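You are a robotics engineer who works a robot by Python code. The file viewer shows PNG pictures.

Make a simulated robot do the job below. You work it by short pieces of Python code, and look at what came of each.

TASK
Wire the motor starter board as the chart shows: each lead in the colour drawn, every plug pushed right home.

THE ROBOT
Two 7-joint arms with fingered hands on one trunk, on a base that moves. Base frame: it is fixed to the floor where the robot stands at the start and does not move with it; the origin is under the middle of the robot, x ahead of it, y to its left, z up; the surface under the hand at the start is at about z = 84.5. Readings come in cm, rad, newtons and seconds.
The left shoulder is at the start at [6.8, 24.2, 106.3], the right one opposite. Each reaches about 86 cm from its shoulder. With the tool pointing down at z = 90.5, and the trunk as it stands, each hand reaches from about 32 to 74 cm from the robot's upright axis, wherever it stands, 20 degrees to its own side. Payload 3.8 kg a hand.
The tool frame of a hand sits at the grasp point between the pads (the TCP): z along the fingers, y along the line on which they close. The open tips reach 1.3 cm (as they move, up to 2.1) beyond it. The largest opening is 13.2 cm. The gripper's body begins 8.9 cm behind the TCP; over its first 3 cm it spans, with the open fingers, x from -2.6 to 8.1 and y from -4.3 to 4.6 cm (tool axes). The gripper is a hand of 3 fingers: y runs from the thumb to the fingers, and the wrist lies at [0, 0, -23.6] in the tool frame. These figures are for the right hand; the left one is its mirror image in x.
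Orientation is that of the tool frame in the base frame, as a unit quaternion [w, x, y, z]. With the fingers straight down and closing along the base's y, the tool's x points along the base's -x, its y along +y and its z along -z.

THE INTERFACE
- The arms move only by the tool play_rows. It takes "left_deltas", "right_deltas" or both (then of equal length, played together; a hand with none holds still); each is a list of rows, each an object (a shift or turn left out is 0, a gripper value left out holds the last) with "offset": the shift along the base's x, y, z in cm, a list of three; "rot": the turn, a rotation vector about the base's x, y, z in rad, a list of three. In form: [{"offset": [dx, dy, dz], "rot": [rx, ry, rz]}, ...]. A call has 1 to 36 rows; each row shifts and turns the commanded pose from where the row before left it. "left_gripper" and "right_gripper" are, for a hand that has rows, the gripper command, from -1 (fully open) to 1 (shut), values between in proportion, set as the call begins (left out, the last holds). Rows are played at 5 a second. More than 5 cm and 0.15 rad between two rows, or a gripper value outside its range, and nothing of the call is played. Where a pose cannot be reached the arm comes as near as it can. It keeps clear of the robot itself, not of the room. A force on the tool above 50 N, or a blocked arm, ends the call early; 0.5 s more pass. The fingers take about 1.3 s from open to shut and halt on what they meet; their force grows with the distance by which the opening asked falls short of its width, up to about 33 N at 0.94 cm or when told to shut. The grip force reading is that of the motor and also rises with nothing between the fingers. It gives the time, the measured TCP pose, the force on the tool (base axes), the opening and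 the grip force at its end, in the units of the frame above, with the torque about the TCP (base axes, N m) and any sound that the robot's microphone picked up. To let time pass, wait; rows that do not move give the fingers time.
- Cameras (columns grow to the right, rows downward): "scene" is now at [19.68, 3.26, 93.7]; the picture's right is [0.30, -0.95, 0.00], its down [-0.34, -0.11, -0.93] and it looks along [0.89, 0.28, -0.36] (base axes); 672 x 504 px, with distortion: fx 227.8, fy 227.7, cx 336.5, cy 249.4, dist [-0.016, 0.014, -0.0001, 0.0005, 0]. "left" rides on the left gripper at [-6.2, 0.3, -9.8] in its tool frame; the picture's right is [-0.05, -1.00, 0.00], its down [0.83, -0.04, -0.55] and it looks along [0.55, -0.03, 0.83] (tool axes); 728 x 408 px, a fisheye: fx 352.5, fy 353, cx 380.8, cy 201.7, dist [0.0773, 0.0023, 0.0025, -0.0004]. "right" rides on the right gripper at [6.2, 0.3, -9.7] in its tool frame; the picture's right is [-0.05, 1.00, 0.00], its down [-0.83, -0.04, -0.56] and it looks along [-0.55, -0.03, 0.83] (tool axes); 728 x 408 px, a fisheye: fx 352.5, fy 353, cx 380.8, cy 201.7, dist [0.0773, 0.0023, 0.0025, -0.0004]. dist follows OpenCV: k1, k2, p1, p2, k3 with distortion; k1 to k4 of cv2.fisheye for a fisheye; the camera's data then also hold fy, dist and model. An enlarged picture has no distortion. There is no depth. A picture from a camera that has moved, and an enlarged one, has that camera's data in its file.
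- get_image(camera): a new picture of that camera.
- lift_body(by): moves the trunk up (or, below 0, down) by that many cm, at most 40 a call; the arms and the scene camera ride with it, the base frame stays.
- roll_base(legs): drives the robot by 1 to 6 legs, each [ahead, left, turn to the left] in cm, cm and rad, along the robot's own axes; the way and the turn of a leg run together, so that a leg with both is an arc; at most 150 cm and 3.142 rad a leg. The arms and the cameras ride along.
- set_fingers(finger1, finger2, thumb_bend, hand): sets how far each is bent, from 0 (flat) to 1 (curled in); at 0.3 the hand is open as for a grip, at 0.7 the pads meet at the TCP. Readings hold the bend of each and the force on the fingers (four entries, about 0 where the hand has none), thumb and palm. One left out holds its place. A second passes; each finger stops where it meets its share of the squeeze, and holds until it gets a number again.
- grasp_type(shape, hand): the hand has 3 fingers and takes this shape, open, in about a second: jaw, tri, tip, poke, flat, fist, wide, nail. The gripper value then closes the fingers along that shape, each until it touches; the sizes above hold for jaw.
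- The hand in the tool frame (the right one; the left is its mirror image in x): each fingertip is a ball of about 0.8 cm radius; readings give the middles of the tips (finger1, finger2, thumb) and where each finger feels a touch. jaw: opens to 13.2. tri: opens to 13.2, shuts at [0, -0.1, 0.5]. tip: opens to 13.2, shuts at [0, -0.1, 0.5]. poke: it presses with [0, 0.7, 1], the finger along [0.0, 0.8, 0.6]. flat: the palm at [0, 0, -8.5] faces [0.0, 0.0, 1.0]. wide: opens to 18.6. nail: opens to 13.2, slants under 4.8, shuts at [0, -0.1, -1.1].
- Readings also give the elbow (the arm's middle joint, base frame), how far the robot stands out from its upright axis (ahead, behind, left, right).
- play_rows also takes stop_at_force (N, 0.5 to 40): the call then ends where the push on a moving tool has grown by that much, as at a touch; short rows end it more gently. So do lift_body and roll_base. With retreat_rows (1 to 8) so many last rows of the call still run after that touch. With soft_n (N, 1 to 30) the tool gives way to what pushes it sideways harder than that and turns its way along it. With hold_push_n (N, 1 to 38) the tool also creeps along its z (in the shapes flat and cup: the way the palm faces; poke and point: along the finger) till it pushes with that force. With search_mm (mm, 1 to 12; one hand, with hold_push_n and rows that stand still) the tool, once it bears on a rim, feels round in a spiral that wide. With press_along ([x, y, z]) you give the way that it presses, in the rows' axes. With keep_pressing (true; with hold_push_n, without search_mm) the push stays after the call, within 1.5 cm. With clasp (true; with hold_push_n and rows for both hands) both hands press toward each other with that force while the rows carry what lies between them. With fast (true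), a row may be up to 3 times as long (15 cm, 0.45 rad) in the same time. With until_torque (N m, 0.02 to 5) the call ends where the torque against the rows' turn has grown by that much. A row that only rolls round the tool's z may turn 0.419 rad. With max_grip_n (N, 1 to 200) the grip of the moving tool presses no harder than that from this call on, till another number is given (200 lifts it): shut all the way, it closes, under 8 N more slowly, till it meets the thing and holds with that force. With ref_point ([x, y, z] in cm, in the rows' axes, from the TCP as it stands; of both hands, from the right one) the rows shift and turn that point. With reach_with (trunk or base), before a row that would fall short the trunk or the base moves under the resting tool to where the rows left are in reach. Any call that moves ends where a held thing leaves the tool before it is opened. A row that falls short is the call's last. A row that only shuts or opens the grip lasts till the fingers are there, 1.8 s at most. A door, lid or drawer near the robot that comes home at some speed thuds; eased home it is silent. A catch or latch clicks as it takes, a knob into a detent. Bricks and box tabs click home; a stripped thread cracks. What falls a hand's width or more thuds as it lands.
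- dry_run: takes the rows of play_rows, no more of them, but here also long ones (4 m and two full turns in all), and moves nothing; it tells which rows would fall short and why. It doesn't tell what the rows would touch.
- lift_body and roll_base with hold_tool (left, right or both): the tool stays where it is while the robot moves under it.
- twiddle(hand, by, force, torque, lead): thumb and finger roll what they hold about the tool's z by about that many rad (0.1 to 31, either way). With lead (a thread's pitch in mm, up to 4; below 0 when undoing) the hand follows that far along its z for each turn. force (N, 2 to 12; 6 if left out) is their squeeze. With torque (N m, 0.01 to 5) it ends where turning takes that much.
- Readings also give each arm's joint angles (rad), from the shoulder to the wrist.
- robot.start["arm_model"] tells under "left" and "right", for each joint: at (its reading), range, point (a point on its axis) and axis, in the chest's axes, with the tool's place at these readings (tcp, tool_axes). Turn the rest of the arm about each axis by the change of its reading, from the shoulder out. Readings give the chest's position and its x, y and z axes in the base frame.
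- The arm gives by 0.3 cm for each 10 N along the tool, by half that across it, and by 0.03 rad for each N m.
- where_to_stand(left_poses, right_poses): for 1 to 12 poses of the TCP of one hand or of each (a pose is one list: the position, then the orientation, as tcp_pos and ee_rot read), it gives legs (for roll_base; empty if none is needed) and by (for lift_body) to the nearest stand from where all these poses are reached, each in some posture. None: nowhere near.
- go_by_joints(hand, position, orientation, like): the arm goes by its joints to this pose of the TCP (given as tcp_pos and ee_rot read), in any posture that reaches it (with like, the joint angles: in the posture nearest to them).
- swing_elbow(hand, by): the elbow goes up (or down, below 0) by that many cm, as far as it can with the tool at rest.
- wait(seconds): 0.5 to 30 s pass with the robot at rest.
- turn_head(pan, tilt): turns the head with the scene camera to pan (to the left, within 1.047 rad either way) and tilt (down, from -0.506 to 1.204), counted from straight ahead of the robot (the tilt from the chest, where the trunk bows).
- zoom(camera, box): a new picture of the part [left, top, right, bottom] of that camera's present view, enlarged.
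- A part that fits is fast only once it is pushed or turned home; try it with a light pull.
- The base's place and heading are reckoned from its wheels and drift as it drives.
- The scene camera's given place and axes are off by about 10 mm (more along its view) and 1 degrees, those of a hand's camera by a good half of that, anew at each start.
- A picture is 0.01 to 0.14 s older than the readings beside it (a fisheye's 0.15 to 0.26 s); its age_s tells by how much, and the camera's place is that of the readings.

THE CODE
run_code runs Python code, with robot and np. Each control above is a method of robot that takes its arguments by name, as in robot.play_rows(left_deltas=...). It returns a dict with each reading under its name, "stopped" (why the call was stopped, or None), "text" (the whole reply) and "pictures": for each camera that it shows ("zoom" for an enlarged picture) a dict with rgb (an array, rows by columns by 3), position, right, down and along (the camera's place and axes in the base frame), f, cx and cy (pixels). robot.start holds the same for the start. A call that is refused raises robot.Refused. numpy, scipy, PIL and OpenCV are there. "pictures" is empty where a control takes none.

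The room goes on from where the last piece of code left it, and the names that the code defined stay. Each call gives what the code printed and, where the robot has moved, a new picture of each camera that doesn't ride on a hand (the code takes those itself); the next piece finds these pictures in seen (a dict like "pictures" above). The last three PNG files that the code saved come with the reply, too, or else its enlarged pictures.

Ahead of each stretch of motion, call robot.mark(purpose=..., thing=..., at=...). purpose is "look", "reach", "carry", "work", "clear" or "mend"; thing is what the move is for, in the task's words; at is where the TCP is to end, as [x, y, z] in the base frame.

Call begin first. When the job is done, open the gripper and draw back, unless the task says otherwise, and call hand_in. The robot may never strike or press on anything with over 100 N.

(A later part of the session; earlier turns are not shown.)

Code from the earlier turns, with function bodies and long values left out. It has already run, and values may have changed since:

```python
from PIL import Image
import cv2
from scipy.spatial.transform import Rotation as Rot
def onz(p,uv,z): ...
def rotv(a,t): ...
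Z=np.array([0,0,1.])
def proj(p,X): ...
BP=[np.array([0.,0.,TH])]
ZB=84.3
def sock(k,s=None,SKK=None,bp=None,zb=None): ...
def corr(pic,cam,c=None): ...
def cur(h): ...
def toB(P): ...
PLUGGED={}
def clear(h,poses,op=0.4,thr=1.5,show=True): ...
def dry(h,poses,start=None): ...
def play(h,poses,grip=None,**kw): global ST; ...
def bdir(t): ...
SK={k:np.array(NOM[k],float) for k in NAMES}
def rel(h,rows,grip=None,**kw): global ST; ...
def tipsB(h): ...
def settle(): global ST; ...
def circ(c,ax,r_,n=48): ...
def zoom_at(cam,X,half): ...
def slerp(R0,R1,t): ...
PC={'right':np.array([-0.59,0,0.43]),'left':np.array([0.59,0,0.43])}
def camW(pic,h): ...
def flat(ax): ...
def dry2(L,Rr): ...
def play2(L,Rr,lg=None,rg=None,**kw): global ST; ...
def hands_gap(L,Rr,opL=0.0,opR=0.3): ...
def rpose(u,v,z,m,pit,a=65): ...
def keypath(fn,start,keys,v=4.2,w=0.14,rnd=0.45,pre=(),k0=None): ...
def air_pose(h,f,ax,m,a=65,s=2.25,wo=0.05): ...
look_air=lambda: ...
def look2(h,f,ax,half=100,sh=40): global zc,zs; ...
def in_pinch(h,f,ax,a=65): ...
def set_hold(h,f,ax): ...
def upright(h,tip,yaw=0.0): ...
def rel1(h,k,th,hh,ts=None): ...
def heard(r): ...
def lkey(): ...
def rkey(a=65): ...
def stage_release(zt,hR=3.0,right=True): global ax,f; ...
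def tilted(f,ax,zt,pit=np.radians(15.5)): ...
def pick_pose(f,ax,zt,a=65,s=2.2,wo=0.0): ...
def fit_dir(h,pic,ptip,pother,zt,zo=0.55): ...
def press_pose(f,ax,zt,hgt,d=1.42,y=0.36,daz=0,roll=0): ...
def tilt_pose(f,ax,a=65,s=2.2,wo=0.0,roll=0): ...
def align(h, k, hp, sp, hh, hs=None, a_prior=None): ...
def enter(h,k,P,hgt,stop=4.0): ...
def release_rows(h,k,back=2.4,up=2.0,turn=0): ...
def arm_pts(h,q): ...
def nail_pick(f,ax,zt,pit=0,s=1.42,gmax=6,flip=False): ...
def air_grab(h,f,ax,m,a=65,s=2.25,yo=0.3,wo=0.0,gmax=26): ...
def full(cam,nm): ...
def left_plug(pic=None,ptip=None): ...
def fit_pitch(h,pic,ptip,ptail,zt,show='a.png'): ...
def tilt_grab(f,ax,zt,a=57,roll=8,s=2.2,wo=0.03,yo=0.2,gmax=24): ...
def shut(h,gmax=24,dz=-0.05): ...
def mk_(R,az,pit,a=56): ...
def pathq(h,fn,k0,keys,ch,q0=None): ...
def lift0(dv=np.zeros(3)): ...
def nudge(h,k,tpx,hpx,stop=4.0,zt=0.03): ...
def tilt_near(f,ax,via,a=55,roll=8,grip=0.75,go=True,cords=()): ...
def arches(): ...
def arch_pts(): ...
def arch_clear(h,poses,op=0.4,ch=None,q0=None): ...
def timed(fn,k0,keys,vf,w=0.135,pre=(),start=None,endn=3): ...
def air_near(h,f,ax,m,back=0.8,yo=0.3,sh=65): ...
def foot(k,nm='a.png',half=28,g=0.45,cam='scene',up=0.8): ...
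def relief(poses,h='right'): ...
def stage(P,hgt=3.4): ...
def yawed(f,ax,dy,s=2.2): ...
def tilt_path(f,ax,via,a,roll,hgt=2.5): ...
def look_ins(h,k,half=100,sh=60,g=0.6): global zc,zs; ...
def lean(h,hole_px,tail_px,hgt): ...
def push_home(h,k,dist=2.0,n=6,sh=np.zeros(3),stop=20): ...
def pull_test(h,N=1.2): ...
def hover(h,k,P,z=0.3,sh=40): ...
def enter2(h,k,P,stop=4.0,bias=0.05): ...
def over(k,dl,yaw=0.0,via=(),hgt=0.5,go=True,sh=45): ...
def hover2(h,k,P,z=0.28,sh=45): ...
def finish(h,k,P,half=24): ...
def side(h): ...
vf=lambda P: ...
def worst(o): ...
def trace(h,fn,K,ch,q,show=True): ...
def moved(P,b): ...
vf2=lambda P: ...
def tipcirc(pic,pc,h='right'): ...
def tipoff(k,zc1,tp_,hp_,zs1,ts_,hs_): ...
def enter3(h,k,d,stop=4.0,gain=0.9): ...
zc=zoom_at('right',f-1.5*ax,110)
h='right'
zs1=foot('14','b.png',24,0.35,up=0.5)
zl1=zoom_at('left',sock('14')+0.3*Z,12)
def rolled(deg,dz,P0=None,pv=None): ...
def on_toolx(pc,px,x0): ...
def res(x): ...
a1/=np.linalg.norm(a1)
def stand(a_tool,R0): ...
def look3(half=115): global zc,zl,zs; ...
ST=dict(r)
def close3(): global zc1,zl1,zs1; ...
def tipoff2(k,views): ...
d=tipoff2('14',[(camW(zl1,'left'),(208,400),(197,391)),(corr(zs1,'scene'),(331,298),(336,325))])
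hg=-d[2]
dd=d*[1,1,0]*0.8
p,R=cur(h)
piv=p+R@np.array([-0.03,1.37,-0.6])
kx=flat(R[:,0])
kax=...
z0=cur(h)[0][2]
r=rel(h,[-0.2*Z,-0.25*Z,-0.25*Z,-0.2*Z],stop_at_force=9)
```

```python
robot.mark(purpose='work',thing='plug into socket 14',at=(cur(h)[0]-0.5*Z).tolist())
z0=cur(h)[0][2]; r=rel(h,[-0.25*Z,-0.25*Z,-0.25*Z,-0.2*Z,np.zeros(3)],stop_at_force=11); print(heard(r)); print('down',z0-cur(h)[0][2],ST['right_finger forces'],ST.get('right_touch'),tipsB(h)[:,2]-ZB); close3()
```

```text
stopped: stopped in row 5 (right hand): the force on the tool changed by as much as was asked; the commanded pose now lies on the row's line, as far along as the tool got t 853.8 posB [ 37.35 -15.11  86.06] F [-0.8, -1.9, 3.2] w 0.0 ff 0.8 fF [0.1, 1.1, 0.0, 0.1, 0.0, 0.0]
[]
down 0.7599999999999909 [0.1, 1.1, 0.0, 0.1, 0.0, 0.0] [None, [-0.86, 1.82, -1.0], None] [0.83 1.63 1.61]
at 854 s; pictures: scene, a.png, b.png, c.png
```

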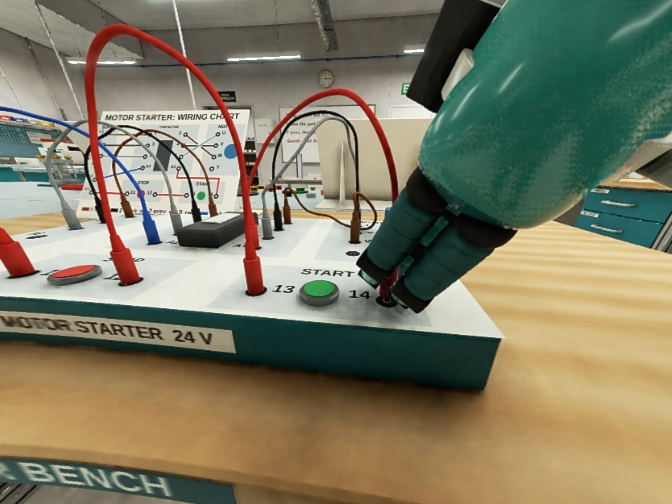

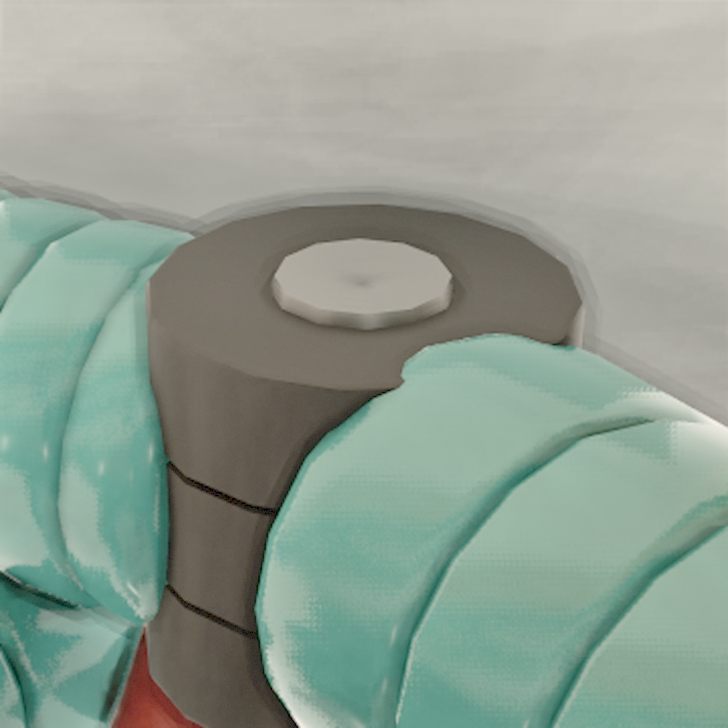

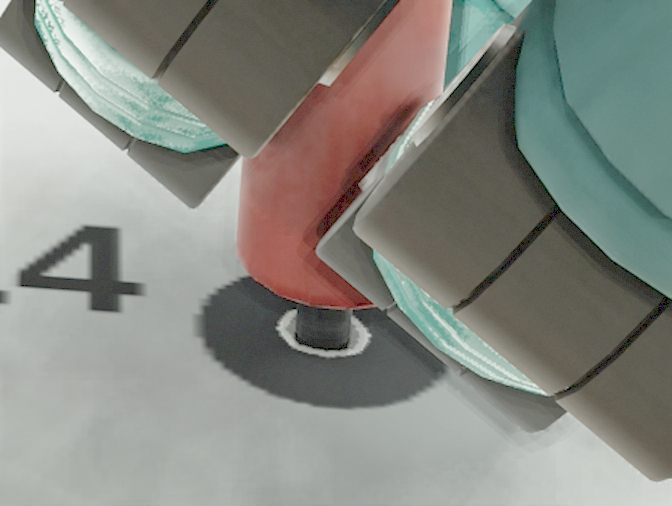

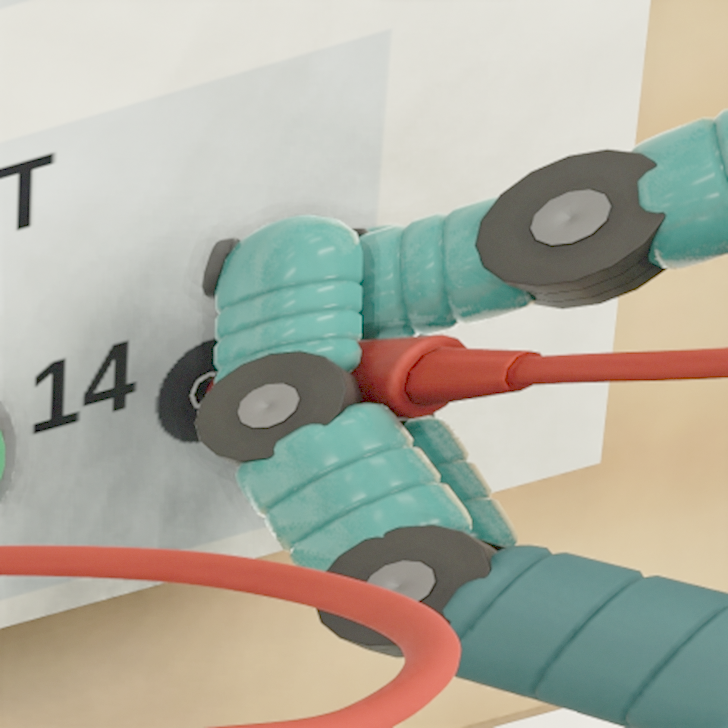

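```python
p,R=cur(h); c0=np.array([-0.03,1.37,-0.6]); piv=p+R@c0; print(toB(piv)[0]-np.r_[SK['14'][:2],ZB], R.T@(-Z))
kx=flat(R[:,0]); kax=np.cross(Z,kx)
if np.cross(kax,kx)[2]>0: kax=-kax
poses=[rolled(-5,-0.05),rolled(-11,-0.12),rolled(-17,-0.4),rolled(-20,-1.1),rolled(-21,-2.0)]
R1_=stand(a1,poses[-1][1]); c1=np.array([0.0,1.35,-0.75])
for up_,s_ in ((2.8,0.45),(3.35,0.85),(3.55,1.0)):
    Rs=slerp(poses[4][1],R1_,s_); poses.append((piv+up_*Z-Rs@(c0+(c1-c0)*s_),Rs))
print(dry(h,poses)[:60]); print([np.round((P[0]+np.array(ST['right_fingertips'])@P[1].T)[:,2]-ZB,1).tolist() for P in poses])
robot.mark(purpose='mend',thing='new grip on the plug in socket 14',at=poses[-1][0].tolist())
play(h,poses); settle(); print(ST['right_finger forces'],ST.get('right_touch'),ST['right_mean force'])
ax=-Z; f=sock('14')+0.45*Z; look3()
```

```text
[-0.01 -0.01  1.63] [0.49 0.32 0.81]
every row is in reach
right fingertips at the last pose, as 
[[1.0, 1.6, 1.7], [1.2, 1.5, 1.7], [1.6, 1.7, 2.0], [2.3, 2.3, 2.7], [3.3, 3.2, 3.6], [3.8, 3.8, 4.2], [4.2, 4.1, 4.6], [4.3, 4.3, 4.7]]
stopped: None t 855.8 err [-0.02  0.02  0.15] 0.01 F [0.3, 0.2, 0.1] w 0.0 q [ 2.42  0.69 -1.62  2.1   1.68 -1.15 -1.02] elbow [ 29.9  -46.4  121.91]
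[0.0, 0.0, 0.0, 0.0, 0.0, 0.1] None [0.35, -0.06, -0.17]
at 856 s; pictures: scene, a.png, b.png, c.png
```

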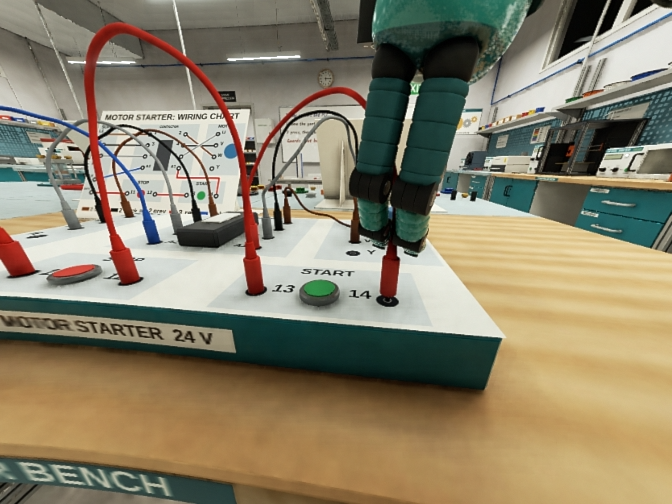

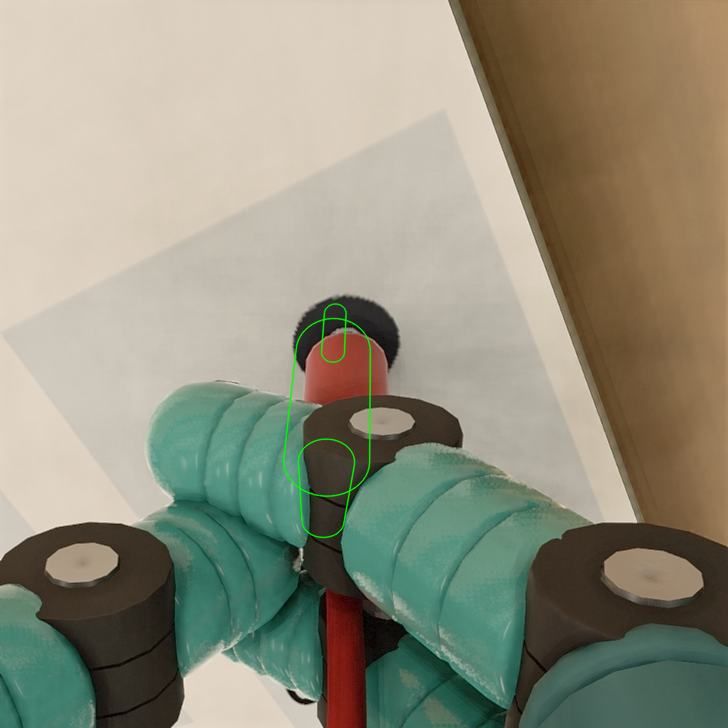

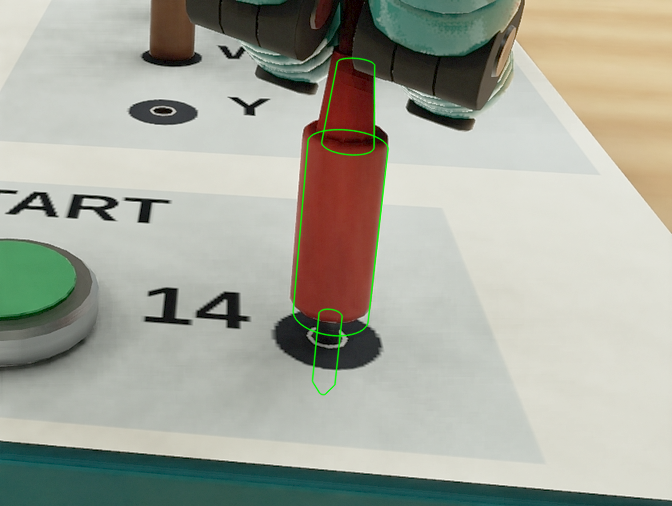

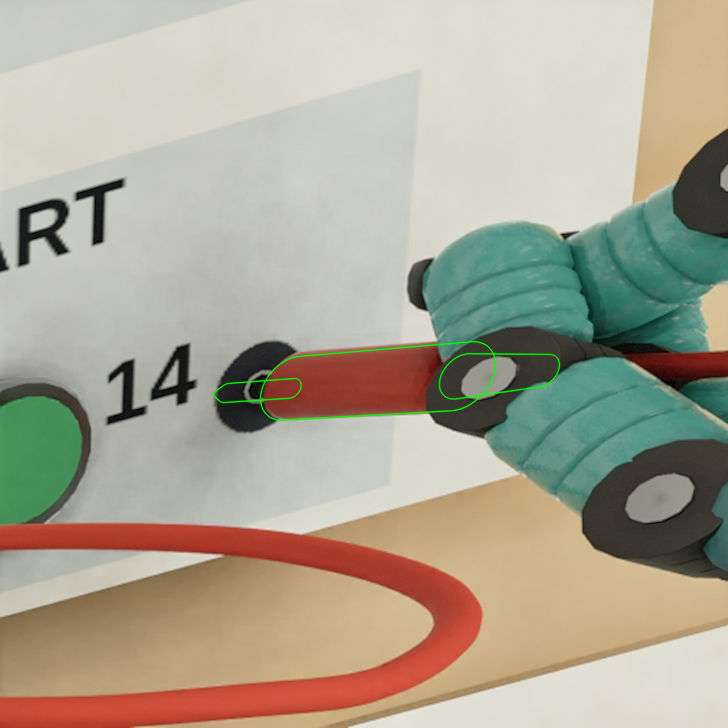

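```python
pch=camW(zc,'right'); offh=sock('14')-onz(pch,[(346,341)],ZB)[0]; print(offh)
ax=-Z; f=sock('14')+0.58*Z-0.7*offh*[1,1,0]
m14=243; Pa=air_pose(h,f,ax,m14,65,2.25,0.08); Pa=(Pa[0]-0.2*Pa[1][:,1],Pa[1]); p,R=cur(h)
poses=[(p,R),(p,R)]
for s_,sz,sr in ((0.4,0.05,0.2),(0.8,0.3,0.5),(1,0.65,0.8),(1,0.9,0.95),(1,1,1)):
    Rs=slerp(R,Pa[1],sr); c_=p+R@PC[h]; cT=Pa[0]+Pa[1]@PC[h]; poses.append((c_+(cT-c_)*[s_,s_,sz]-Rs@PC[h],Rs))
T=np.array([[1.22,1.68,0.5],[-1.2,1.68,0.5],[0,-1.75,0.4]])
for P in poses[1:]:
    X=P[0]+T@P[1].T; print(np.round(np.linalg.norm((X-f)[:,:2],axis=1),2),np.round(X[:,2]-ZB,2))
print(dry(h,poses+[(Pa[0]-1.5*Z,Pa[1])])[:60]); clear(h,poses+[(Pa[0]-0.9*Z,Pa[1])],0.4,thr=2)
play(h,poses,grip=0.73,stop_at_force=4); settle(); print(ST['right_finger forces'],ST['right_fingertips'],ST['right_shape']); in_pinch(h,f,ax,65); look3()
```

```text
[ 0.18 -0.11  0.  ]
[1.07 1.33 3.33] [3.87 4.23 4.56]
[1.47 1.18 2.81] [3.69 4.17 4.47]
[1.89 1.4  2.3 ] [3.15 3.79 4.08]
[2.06 1.61 2.03] [2.44 3.24 3.56]
[2.03 1.59 2.04] [1.97 2.84 3.19]
[2.02 1.59 2.04] [1.79 2.68 3.04]
every row is in reach
right fingertips at the last pose, as 
clear {'board': (0.19, 'f1', 7)}
Traceback (most recent call last):
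  File "code454", line 11, in <module>
    play(h,poses,grip=0.73,stop_at_force=4); settle(); print(ST['right_finger forces'],ST['right_fingertips'],ST['right_shape']); in_pinch(h,f,ax,65); look3()
    ~~~~^^^^^^^^^^^^^^^^^^^^^^^^^^^^^^^^^^^
  File "code19", line 72, in play
    r=robot.play_rows(**a,**kw); ST=dict(r)
Refused: row 4 steps farther than a row can; nothing moved
at 856 s; pictures: scene
```

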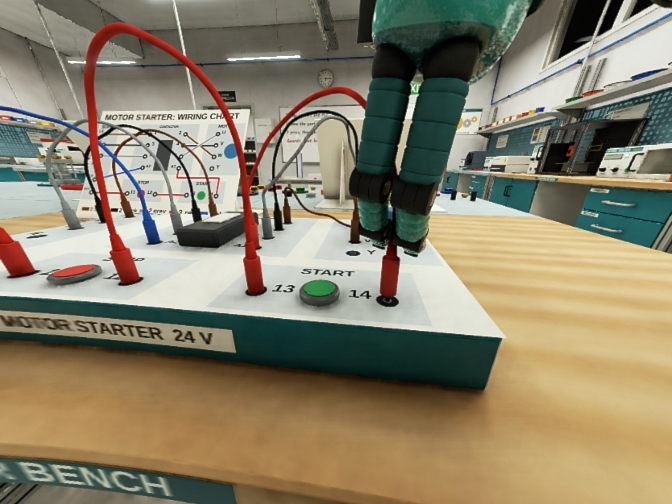

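```python
ang=lambda m_: Rot.from_matrix(air_pose(h,f,ax,m_,65,2.25,0.08)[1]@R.T).magnitude()
m14=min(range(190,280,2),key=ang); print(m14,ang(m14))
Pa=air_pose(h,f,ax,m14,65,2.3,0.08); Pa=(Pa[0]-0.2*Pa[1][:,1],Pa[1]); e_=0.1*flat(R[:,0])+0.15*Z
poses=[(p+e_,R),(p+e_,R)]
for s_,sz,sr in ((0.4,0.02,0.15),(0.8,0.25,0.4),(1,0.6,0.68),(1,0.87,0.9),(1,1,1)):
    Rs=slerp(R,Pa[1],sr); c_=p+e_+R@PC[h]; cT=Pa[0]+Pa[1]@PC[h]; poses.append((c_+(cT-c_)*[s_,s_,sz]-Rs@PC[h],Rs))
for P in poses[1:]:
    X=P[0]+T@P[1].T; print(np.round(np.linalg.norm((X-f)[:,:2],axis=1),2),np.round(X[:,2]-ZB,2))
t=dry(h,poses+[(Pa[0]-1.5*Z,Pa[1])]); print(t[:160]); clear(h,poses+[(Pa[0]-0.9*Z,Pa[1])],0.4,thr=2)
if t.startswith('every'):
    play(h,poses,grip=0.73,stop_at_force=4); settle(); print(ST['right_finger forces'],ST['right_fingertips'],ST['right_shape']); in_pinch(h,f,ax,65); look3()
```

```text
214 0.24828369565359706
[1.17 1.23 3.32] [4.02 4.38 4.71]
[1.48 1.19 2.79] [3.9  4.35 4.68]
[1.9  1.41 2.28] [3.39 3.97 4.31]
[2.09 1.59 2.04] [2.67 3.39 3.74]
[2.04 1.59 2.04] [2.11 2.95 3.3 ]
[2.02 1.59 2.04] [1.84 2.73 3.09]
every row is in reach
right fingertips at the last pose, as now bent (base frame): [[38.7, -6.3, 85.2], [38.8, -3.9, 85.8], [38.6, -5.3, 86.2]]
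clear {'board': (0.24, 'f1', 7), 'start': (1.58, 'f2', 7)}
stopped: None t 858.2 err [ 0.11 -0.11 -0.21] 0.011 F [-0.5, 0.3, 0.0] w 1.83 q [ 2.37  0.76 -1.67  2.36  1.25 -1.04 -0.67] elbow [ 29.39 -49.26 120.54]
[0.1, 0.1, 0.0, 0.1, 0.0, 0.1] [[1.13, 1.69, 0.58], [-1.18, 1.65, 0.48], [0.05, -1.77, 0.36]] tip
front in pinch (p,n,w) [2.14 0.35 0.15] axis [ 1.    0.01 -0.  ]
at 859 s; pictures: scene, a.png, b.png, c.png
```

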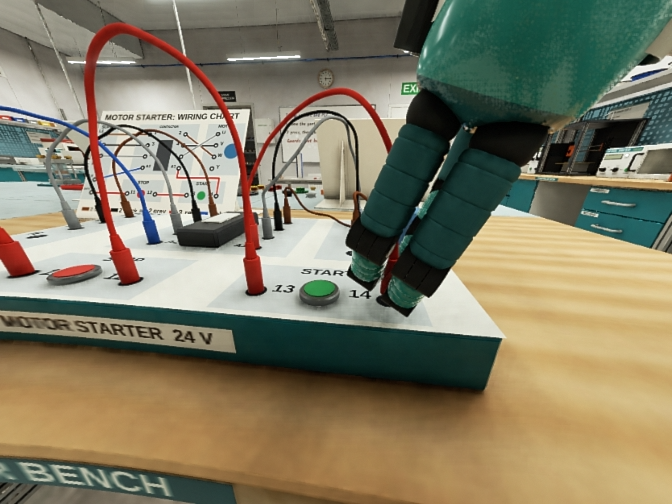

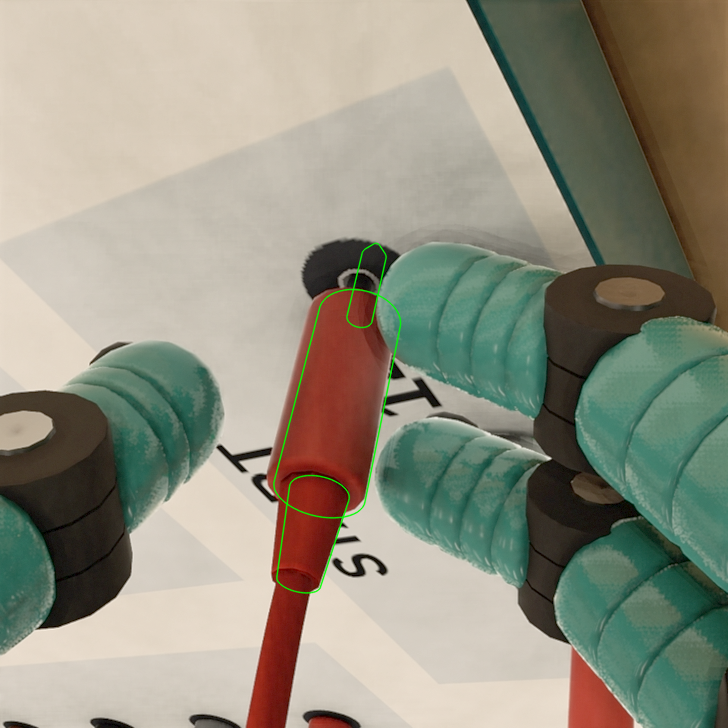

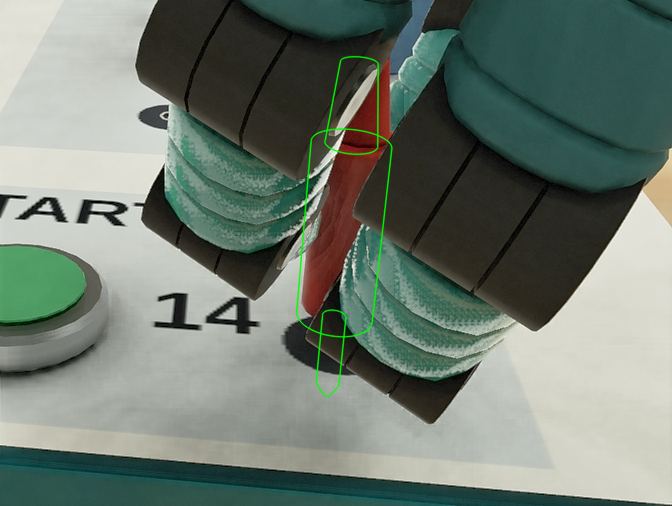

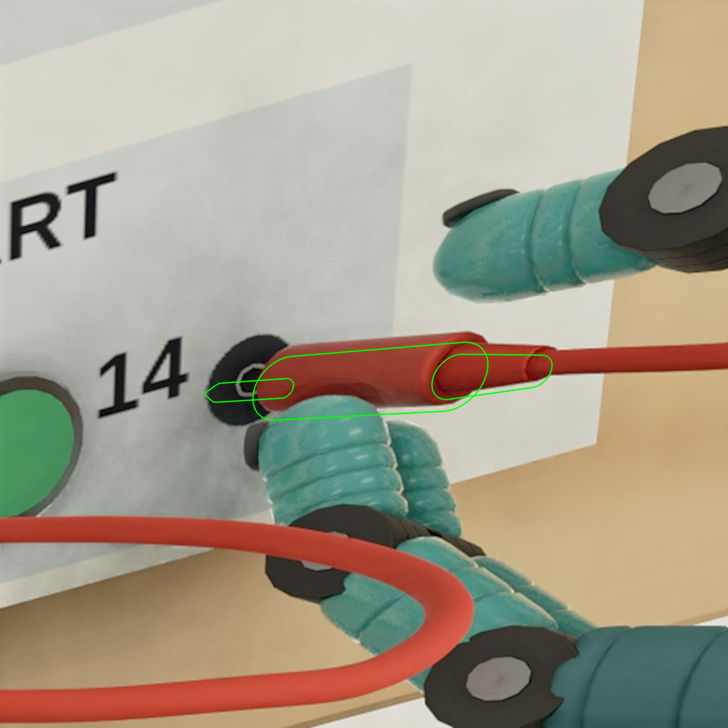

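```python
robot.mark(purpose='work',thing='plug into socket 14',at=(cur(h)[0]-0.7*Z).tolist())
rel(h,[0.14*Z],grip=1.0,max_grip_n=24); settle(); T_=np.array(ST[h+'_fingertips']); print(T_.tolist(),'span',round(np.linalg.norm(T_[1]-T_[2]),2),ST[h+'_finger forces'],ST.get('right_touch'),ST['right_mean force'],tipsB(h)[:,2]-ZB); look3()
```

```text
stopped: None t 859.4 posB [ 35.82 -15.11  87.59] F [1.0, 0.5, 0.9] w 0.36 ff 0.1 fF [0.0, 1.4, 0.1, 0.0, 1.4, 0.0]
[[1.18, 0.01, 0.1], [-1.18, 1.17, 0.66], [-0.06, -0.79, 0.26]] span 2.29 [0.0, 12.9, 0.0, 0.0, 17.1, 0.1] [None, [-0.79, 0.83, 0.47], [0.01, -0.2, 0.21]] [0.32, 0.52, 0.06] [2.65 2.76 3.12]
at 860 s; pictures: scene, a.png, b.png, c.png
```

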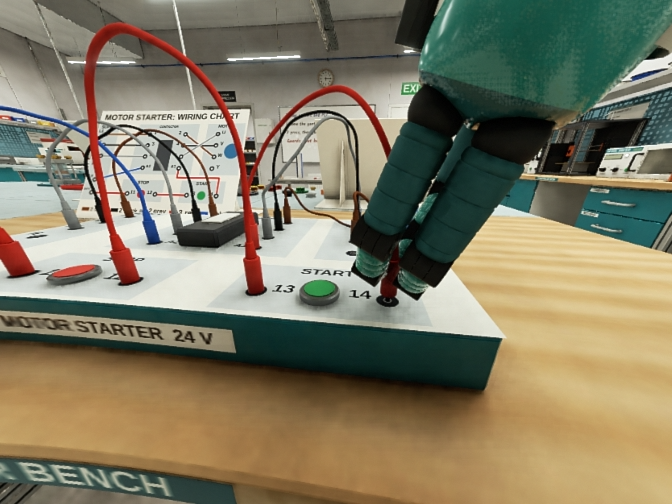

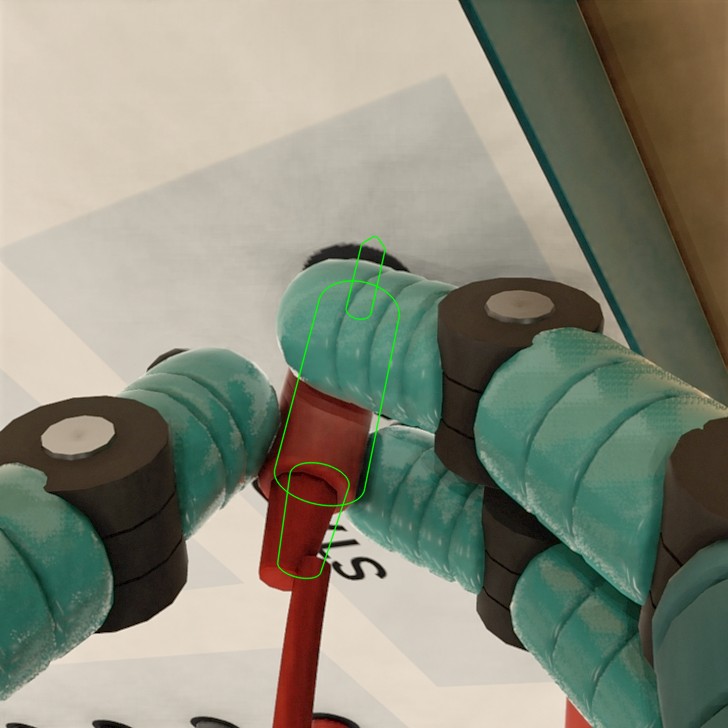

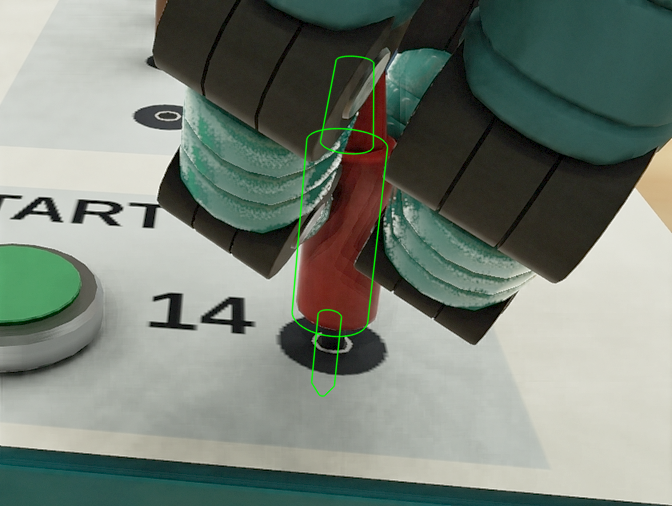

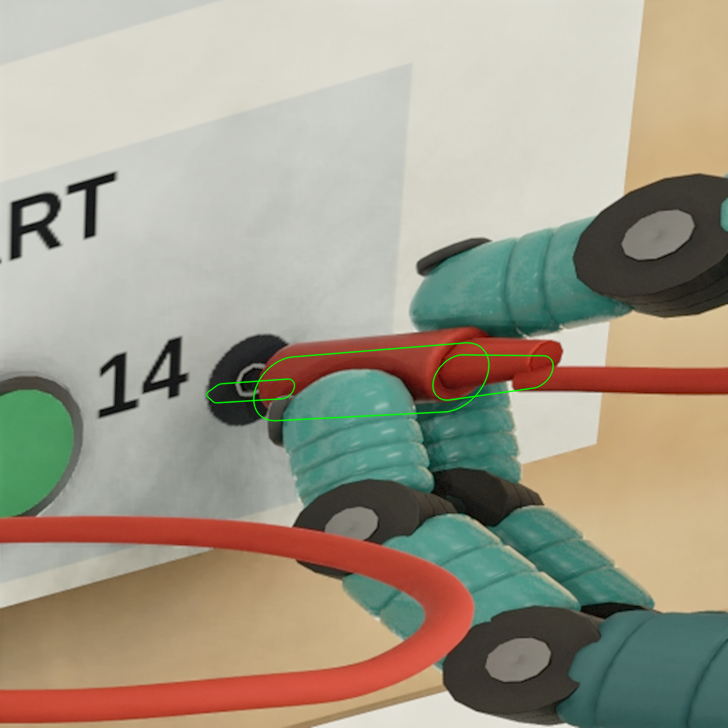

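```python
ok=push_home('right','14',1.7,n=5); foot('14','b.png',32); clear('right',[cur('right')],-0.3,thr=2)
if ok: pull_test('right',0.8)
foot('14','a.png',32)
```

```text
stopped: None t 861.4 posB [ 36.04 -15.06  86.67] F [2.4, 0.0, 17.8] w 0.26 ff 31.7 fF [0.0, 22.1, 0.1, 0.0, 34.0, 0.1]
['heard: snap'] down 1.0 [[1.2, -0.26, -0.02], [-1.21, 1.11, 0.5], [-0.09, -0.61, 0.23]] [1.8  1.94 2.13]
clear {'board': (0.36, 'f1', 0), 'start': (1.81, 'f2', 0)}
stopped: None t 862.4 posB [ 36.08 -15.16  86.86] F [1.9, 3.3, -1.1] w 0.26 ff 31.6 fF [0.0, 20.3, 0.0, 0.0, 28.2, 0.1]
mean [0.62, 3.04, -0.25] rose 0.19 []
at 862 s; pictures: scene, b.png, a.png
```

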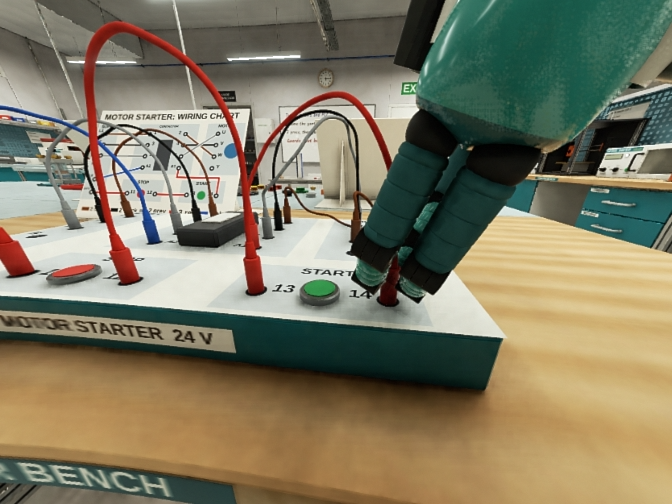

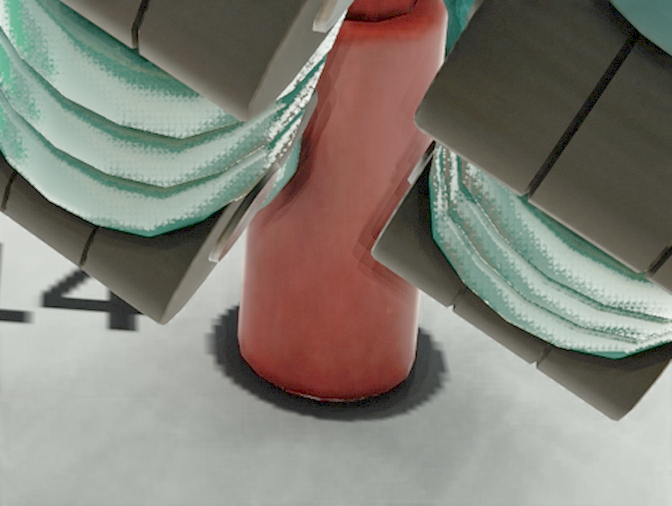

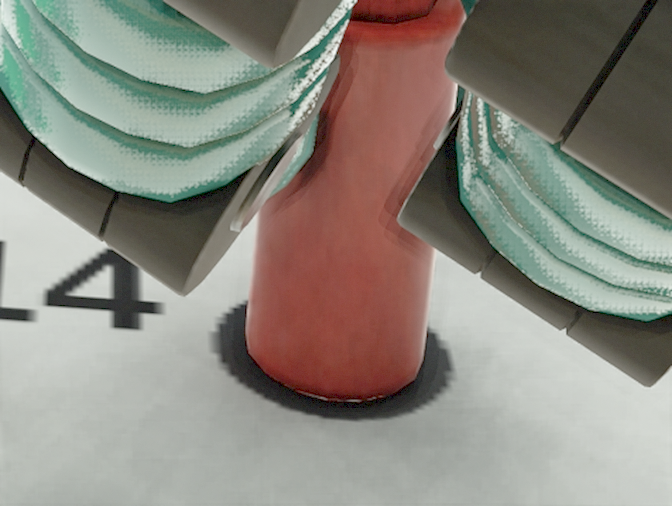

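```python
PLUGGED['14']='red'; kR=rkey(); m=kR[3]; print(kR)
pre=release_rows('right','14'); pre=[(P[0]+d_*Z,P[1]) for P,d_ in zip(pre,(0.05,0.2,0.2,0.2))]
R1=keypath(rpose,pre[-1],[(33,-21,94,m,84),(36,-32,102,m-6,74)],v=3.6)
Rr=relief([cur(h)]+pre+R1)
clear('right',Rr,0.4,thr=2); t=dry('right',Rr); print(t[:200])
if t.startswith('every'):
    robot.mark(purpose='clear',thing='plug in socket 14',at=Rr[-1][0].tolist())
    r=play('right',Rr,grip=0.73); settle(); print(heard(r))
    for c,nm in (('left','b.png'),('right','c.png')): Image.fromarray(robot.get_image(camera=c)['pictures'][c]['rgb']).save(nm)
    foot('14','a.png',26)
```

```text
[ 36.46 -14.56  86.69 213.8   89.77]
plug in tool [-0.46  0.42  0.28]
clear {'board': (0.42, 'f1', 0), 'start': (1.6, 'f2', 1), 'plug14': (0.16, 'f2', 0)}
every row is in reach
right fingertips at the last pose, as now bent (base frame): [[43.2, -23.3, 102.4], [42.5, -20.5, 102.0], [43.8, -22.2, 102.4]]
stopped: None t 866.2 err [-0.25 -0.11  0.26] 0.004 F [0.4, -0.4, -0.7] w 1.76 q [ 2.57  1.32 -1.54  2.18  2.06 -1.41 -1.43] elbow [ 15.65 -61.08 125.23]
[]
at 867 s; pictures: scene, b.png, c.png, a.png
```

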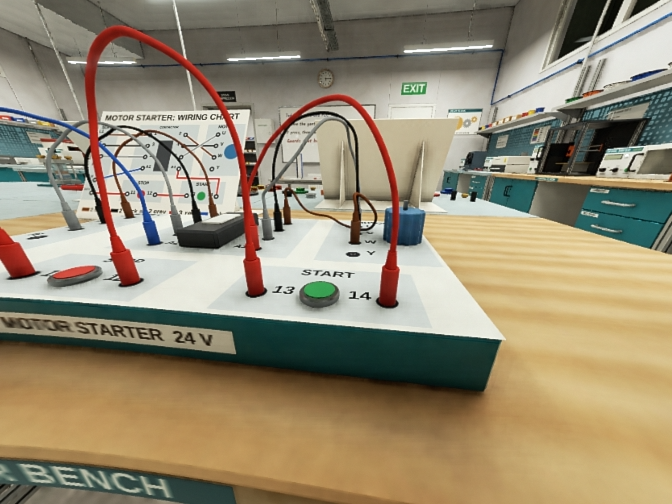

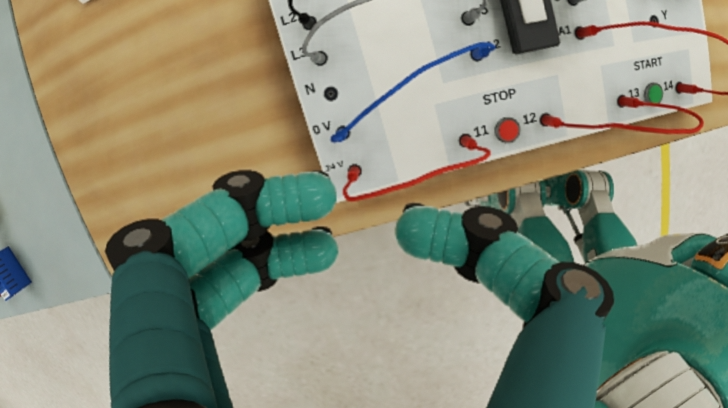

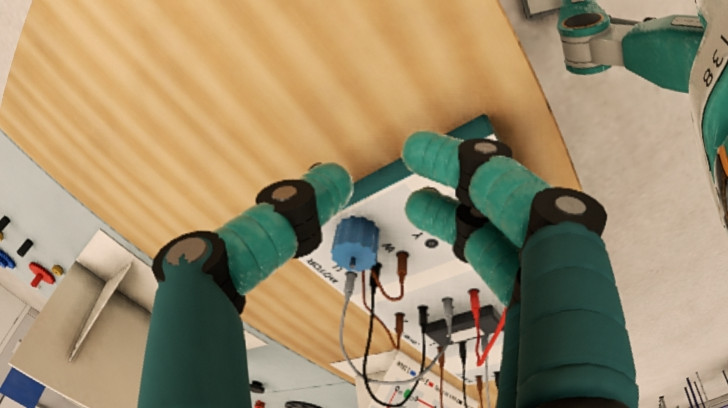

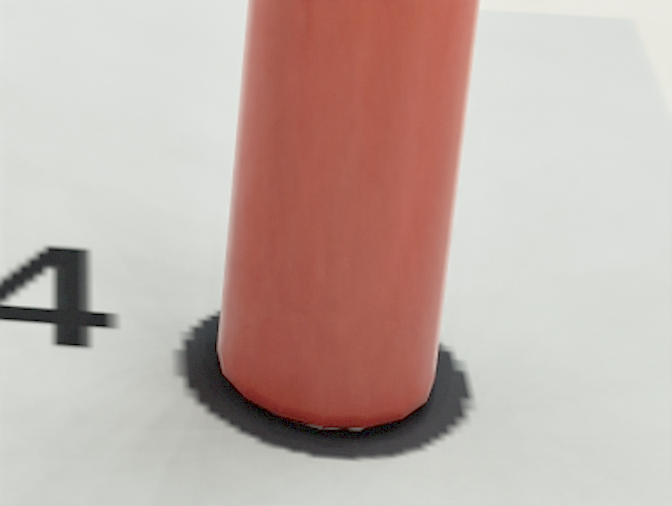

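```python
def montage(keys,cam,nm,half=None,cols=5):
    ims=[]
    for k in keys:
        try:
            cp=robot.get_image(camera=cam)['pictures'][cam]['position']; dist=np.linalg.norm(sock(k)-np.array(cp))
            z=zoom_at(cam,sock(k)+1.2*Z,half or max(12,int(620/dist))); im=(255*(z['rgb']/255.)**0.5).astype(np.uint8)
            pc=corr(z,'scene') if cam=='scene' else camW(z,cam); c=proj(pc,sock(k)+1.0*Z)[0]; sc=pc['f']/np.linalg.norm(sock(k)-pc['position']); r_=int(2.2*sc)
            im=cv2.getRectSubPix(im,(2*r_,2*r_),(float(c[0]),float(c[1]))); im=cv2.resize(im,(300,300),interpolation=cv2.INTER_CUBIC)
        except Exception as e: im=np.zeros((300,300,3),np.uint8); print(k,str(e)[:60])
        cv2.putText(im,k,(6,28),0,1,(255,0,255),2); ims.append(im)
    while len(ims)%cols: ims.append(np.zeros((300,300,3),np.uint8))
    Image.fromarray(np.vstack([np.hstack(ims[i:i+cols]) for i in range(0,len(ims),cols)])).save(nm)
montage(['L1','L2','L3','0V','24V','1','3','5','A2','11'],'scene','a.png')
montage(['2','4','6','A1','12','W','V','U','13','14'],'scene','b.png')
z=robot.zoom(camera='scene',box=[70,100,260,230])['pictures']['zoom']; Image.fromarray(z['rgb']).save('c.png')
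```

```text
at 867 s; pictures: a.png, b.png, c.png
```

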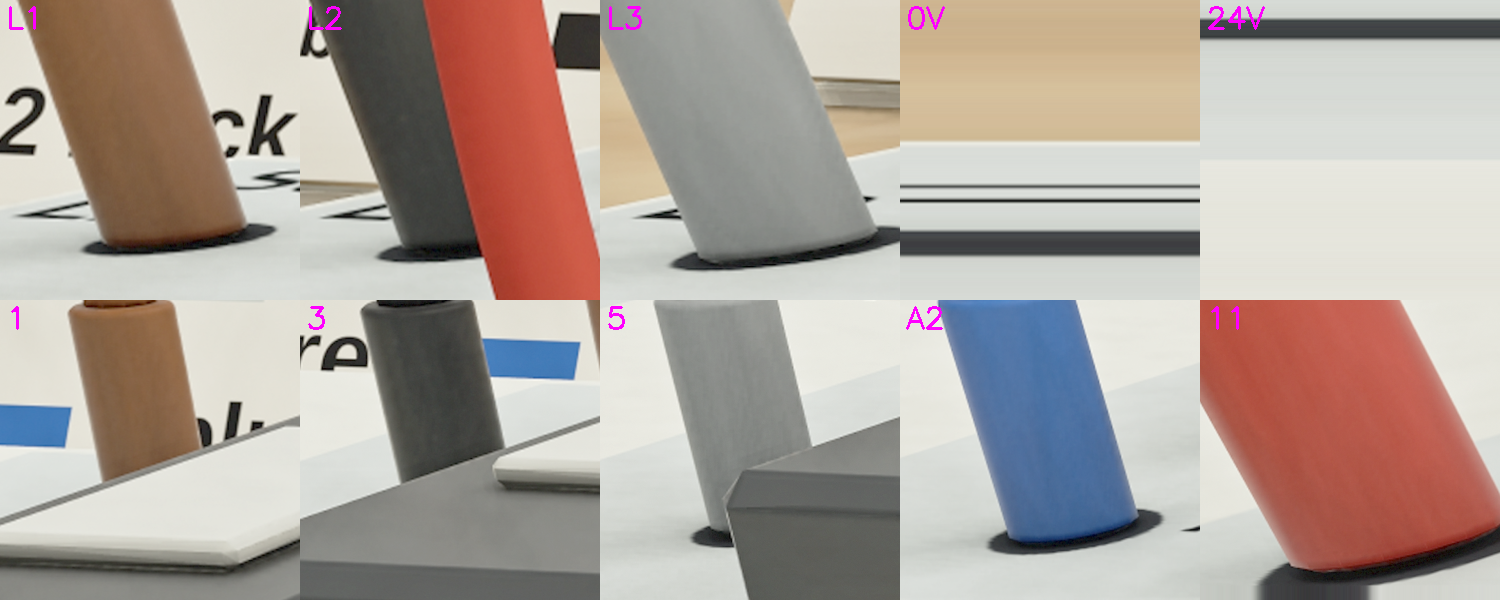

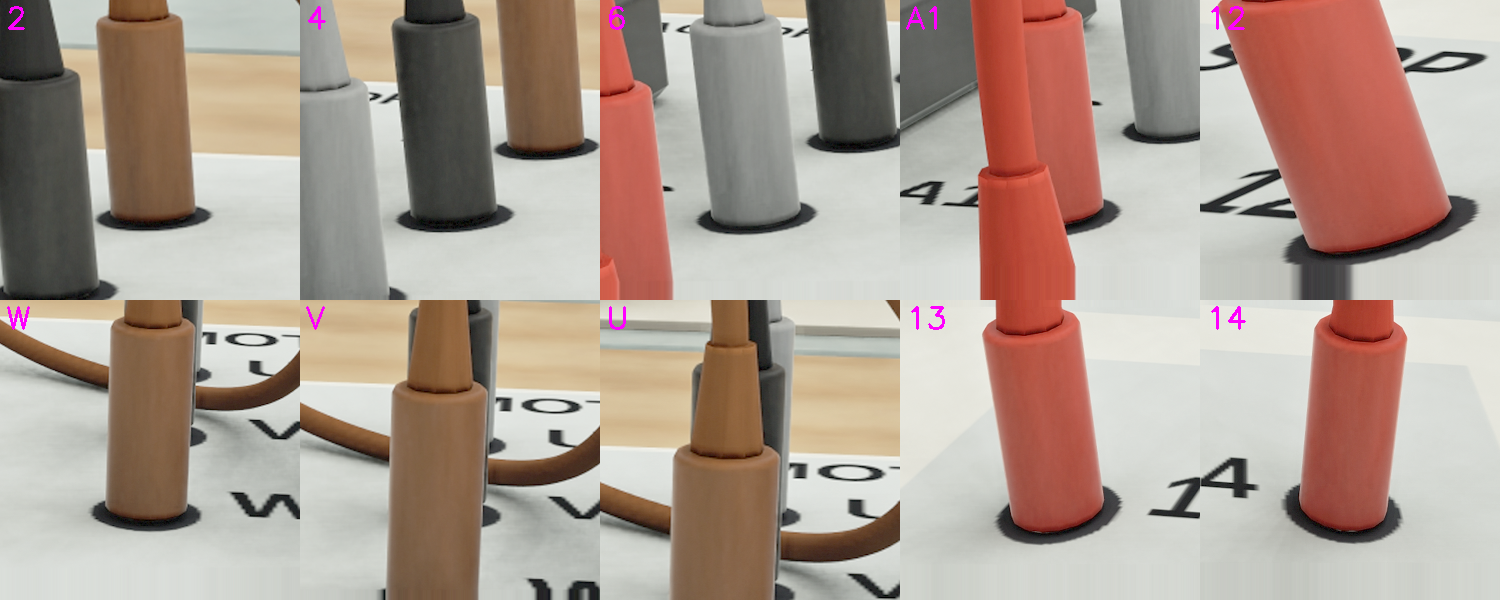

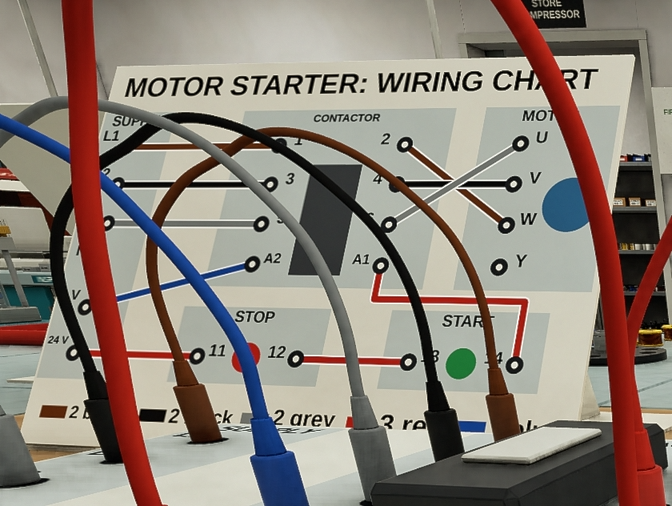

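```python
def overlay(keys,cam,c,half,nm):
    z=zoom_at(cam,c,half); pc=corr(z,'scene') if cam=='scene' else camW(z,cam); im=(255*(z['rgb']/255.)**0.5).astype(np.uint8); im=cv2.resize(im,None,fx=2,fy=2,interpolation=cv2.INTER_CUBIC)
    for k in keys:
        for hh,r_ in ((2.78,0.55),(0.0,0.82),(3.98,0.25)): cv2.polylines(im,[np.int32((proj(pc,circ(sock(k)+hh*Z,Z,r_))*2+0.5)*16)],True,(0,255,0),1,cv2.LINE_AA,4)
    Image.fromarray(im).save(nm)
overlay(['W','V','U'],'scene',sock('V')+2*Z,30,'a.png')
overlay(['1','3','5','A2'],'scene',sock('3')+1.6*Z-1.2*bdir(0),46,'b.png')
overlay(['W','V','U'],'right',sock('V')+2*Z,50,'c.png')
```

```text
at 867 s; pictures: a.png, b.png, c.png
```

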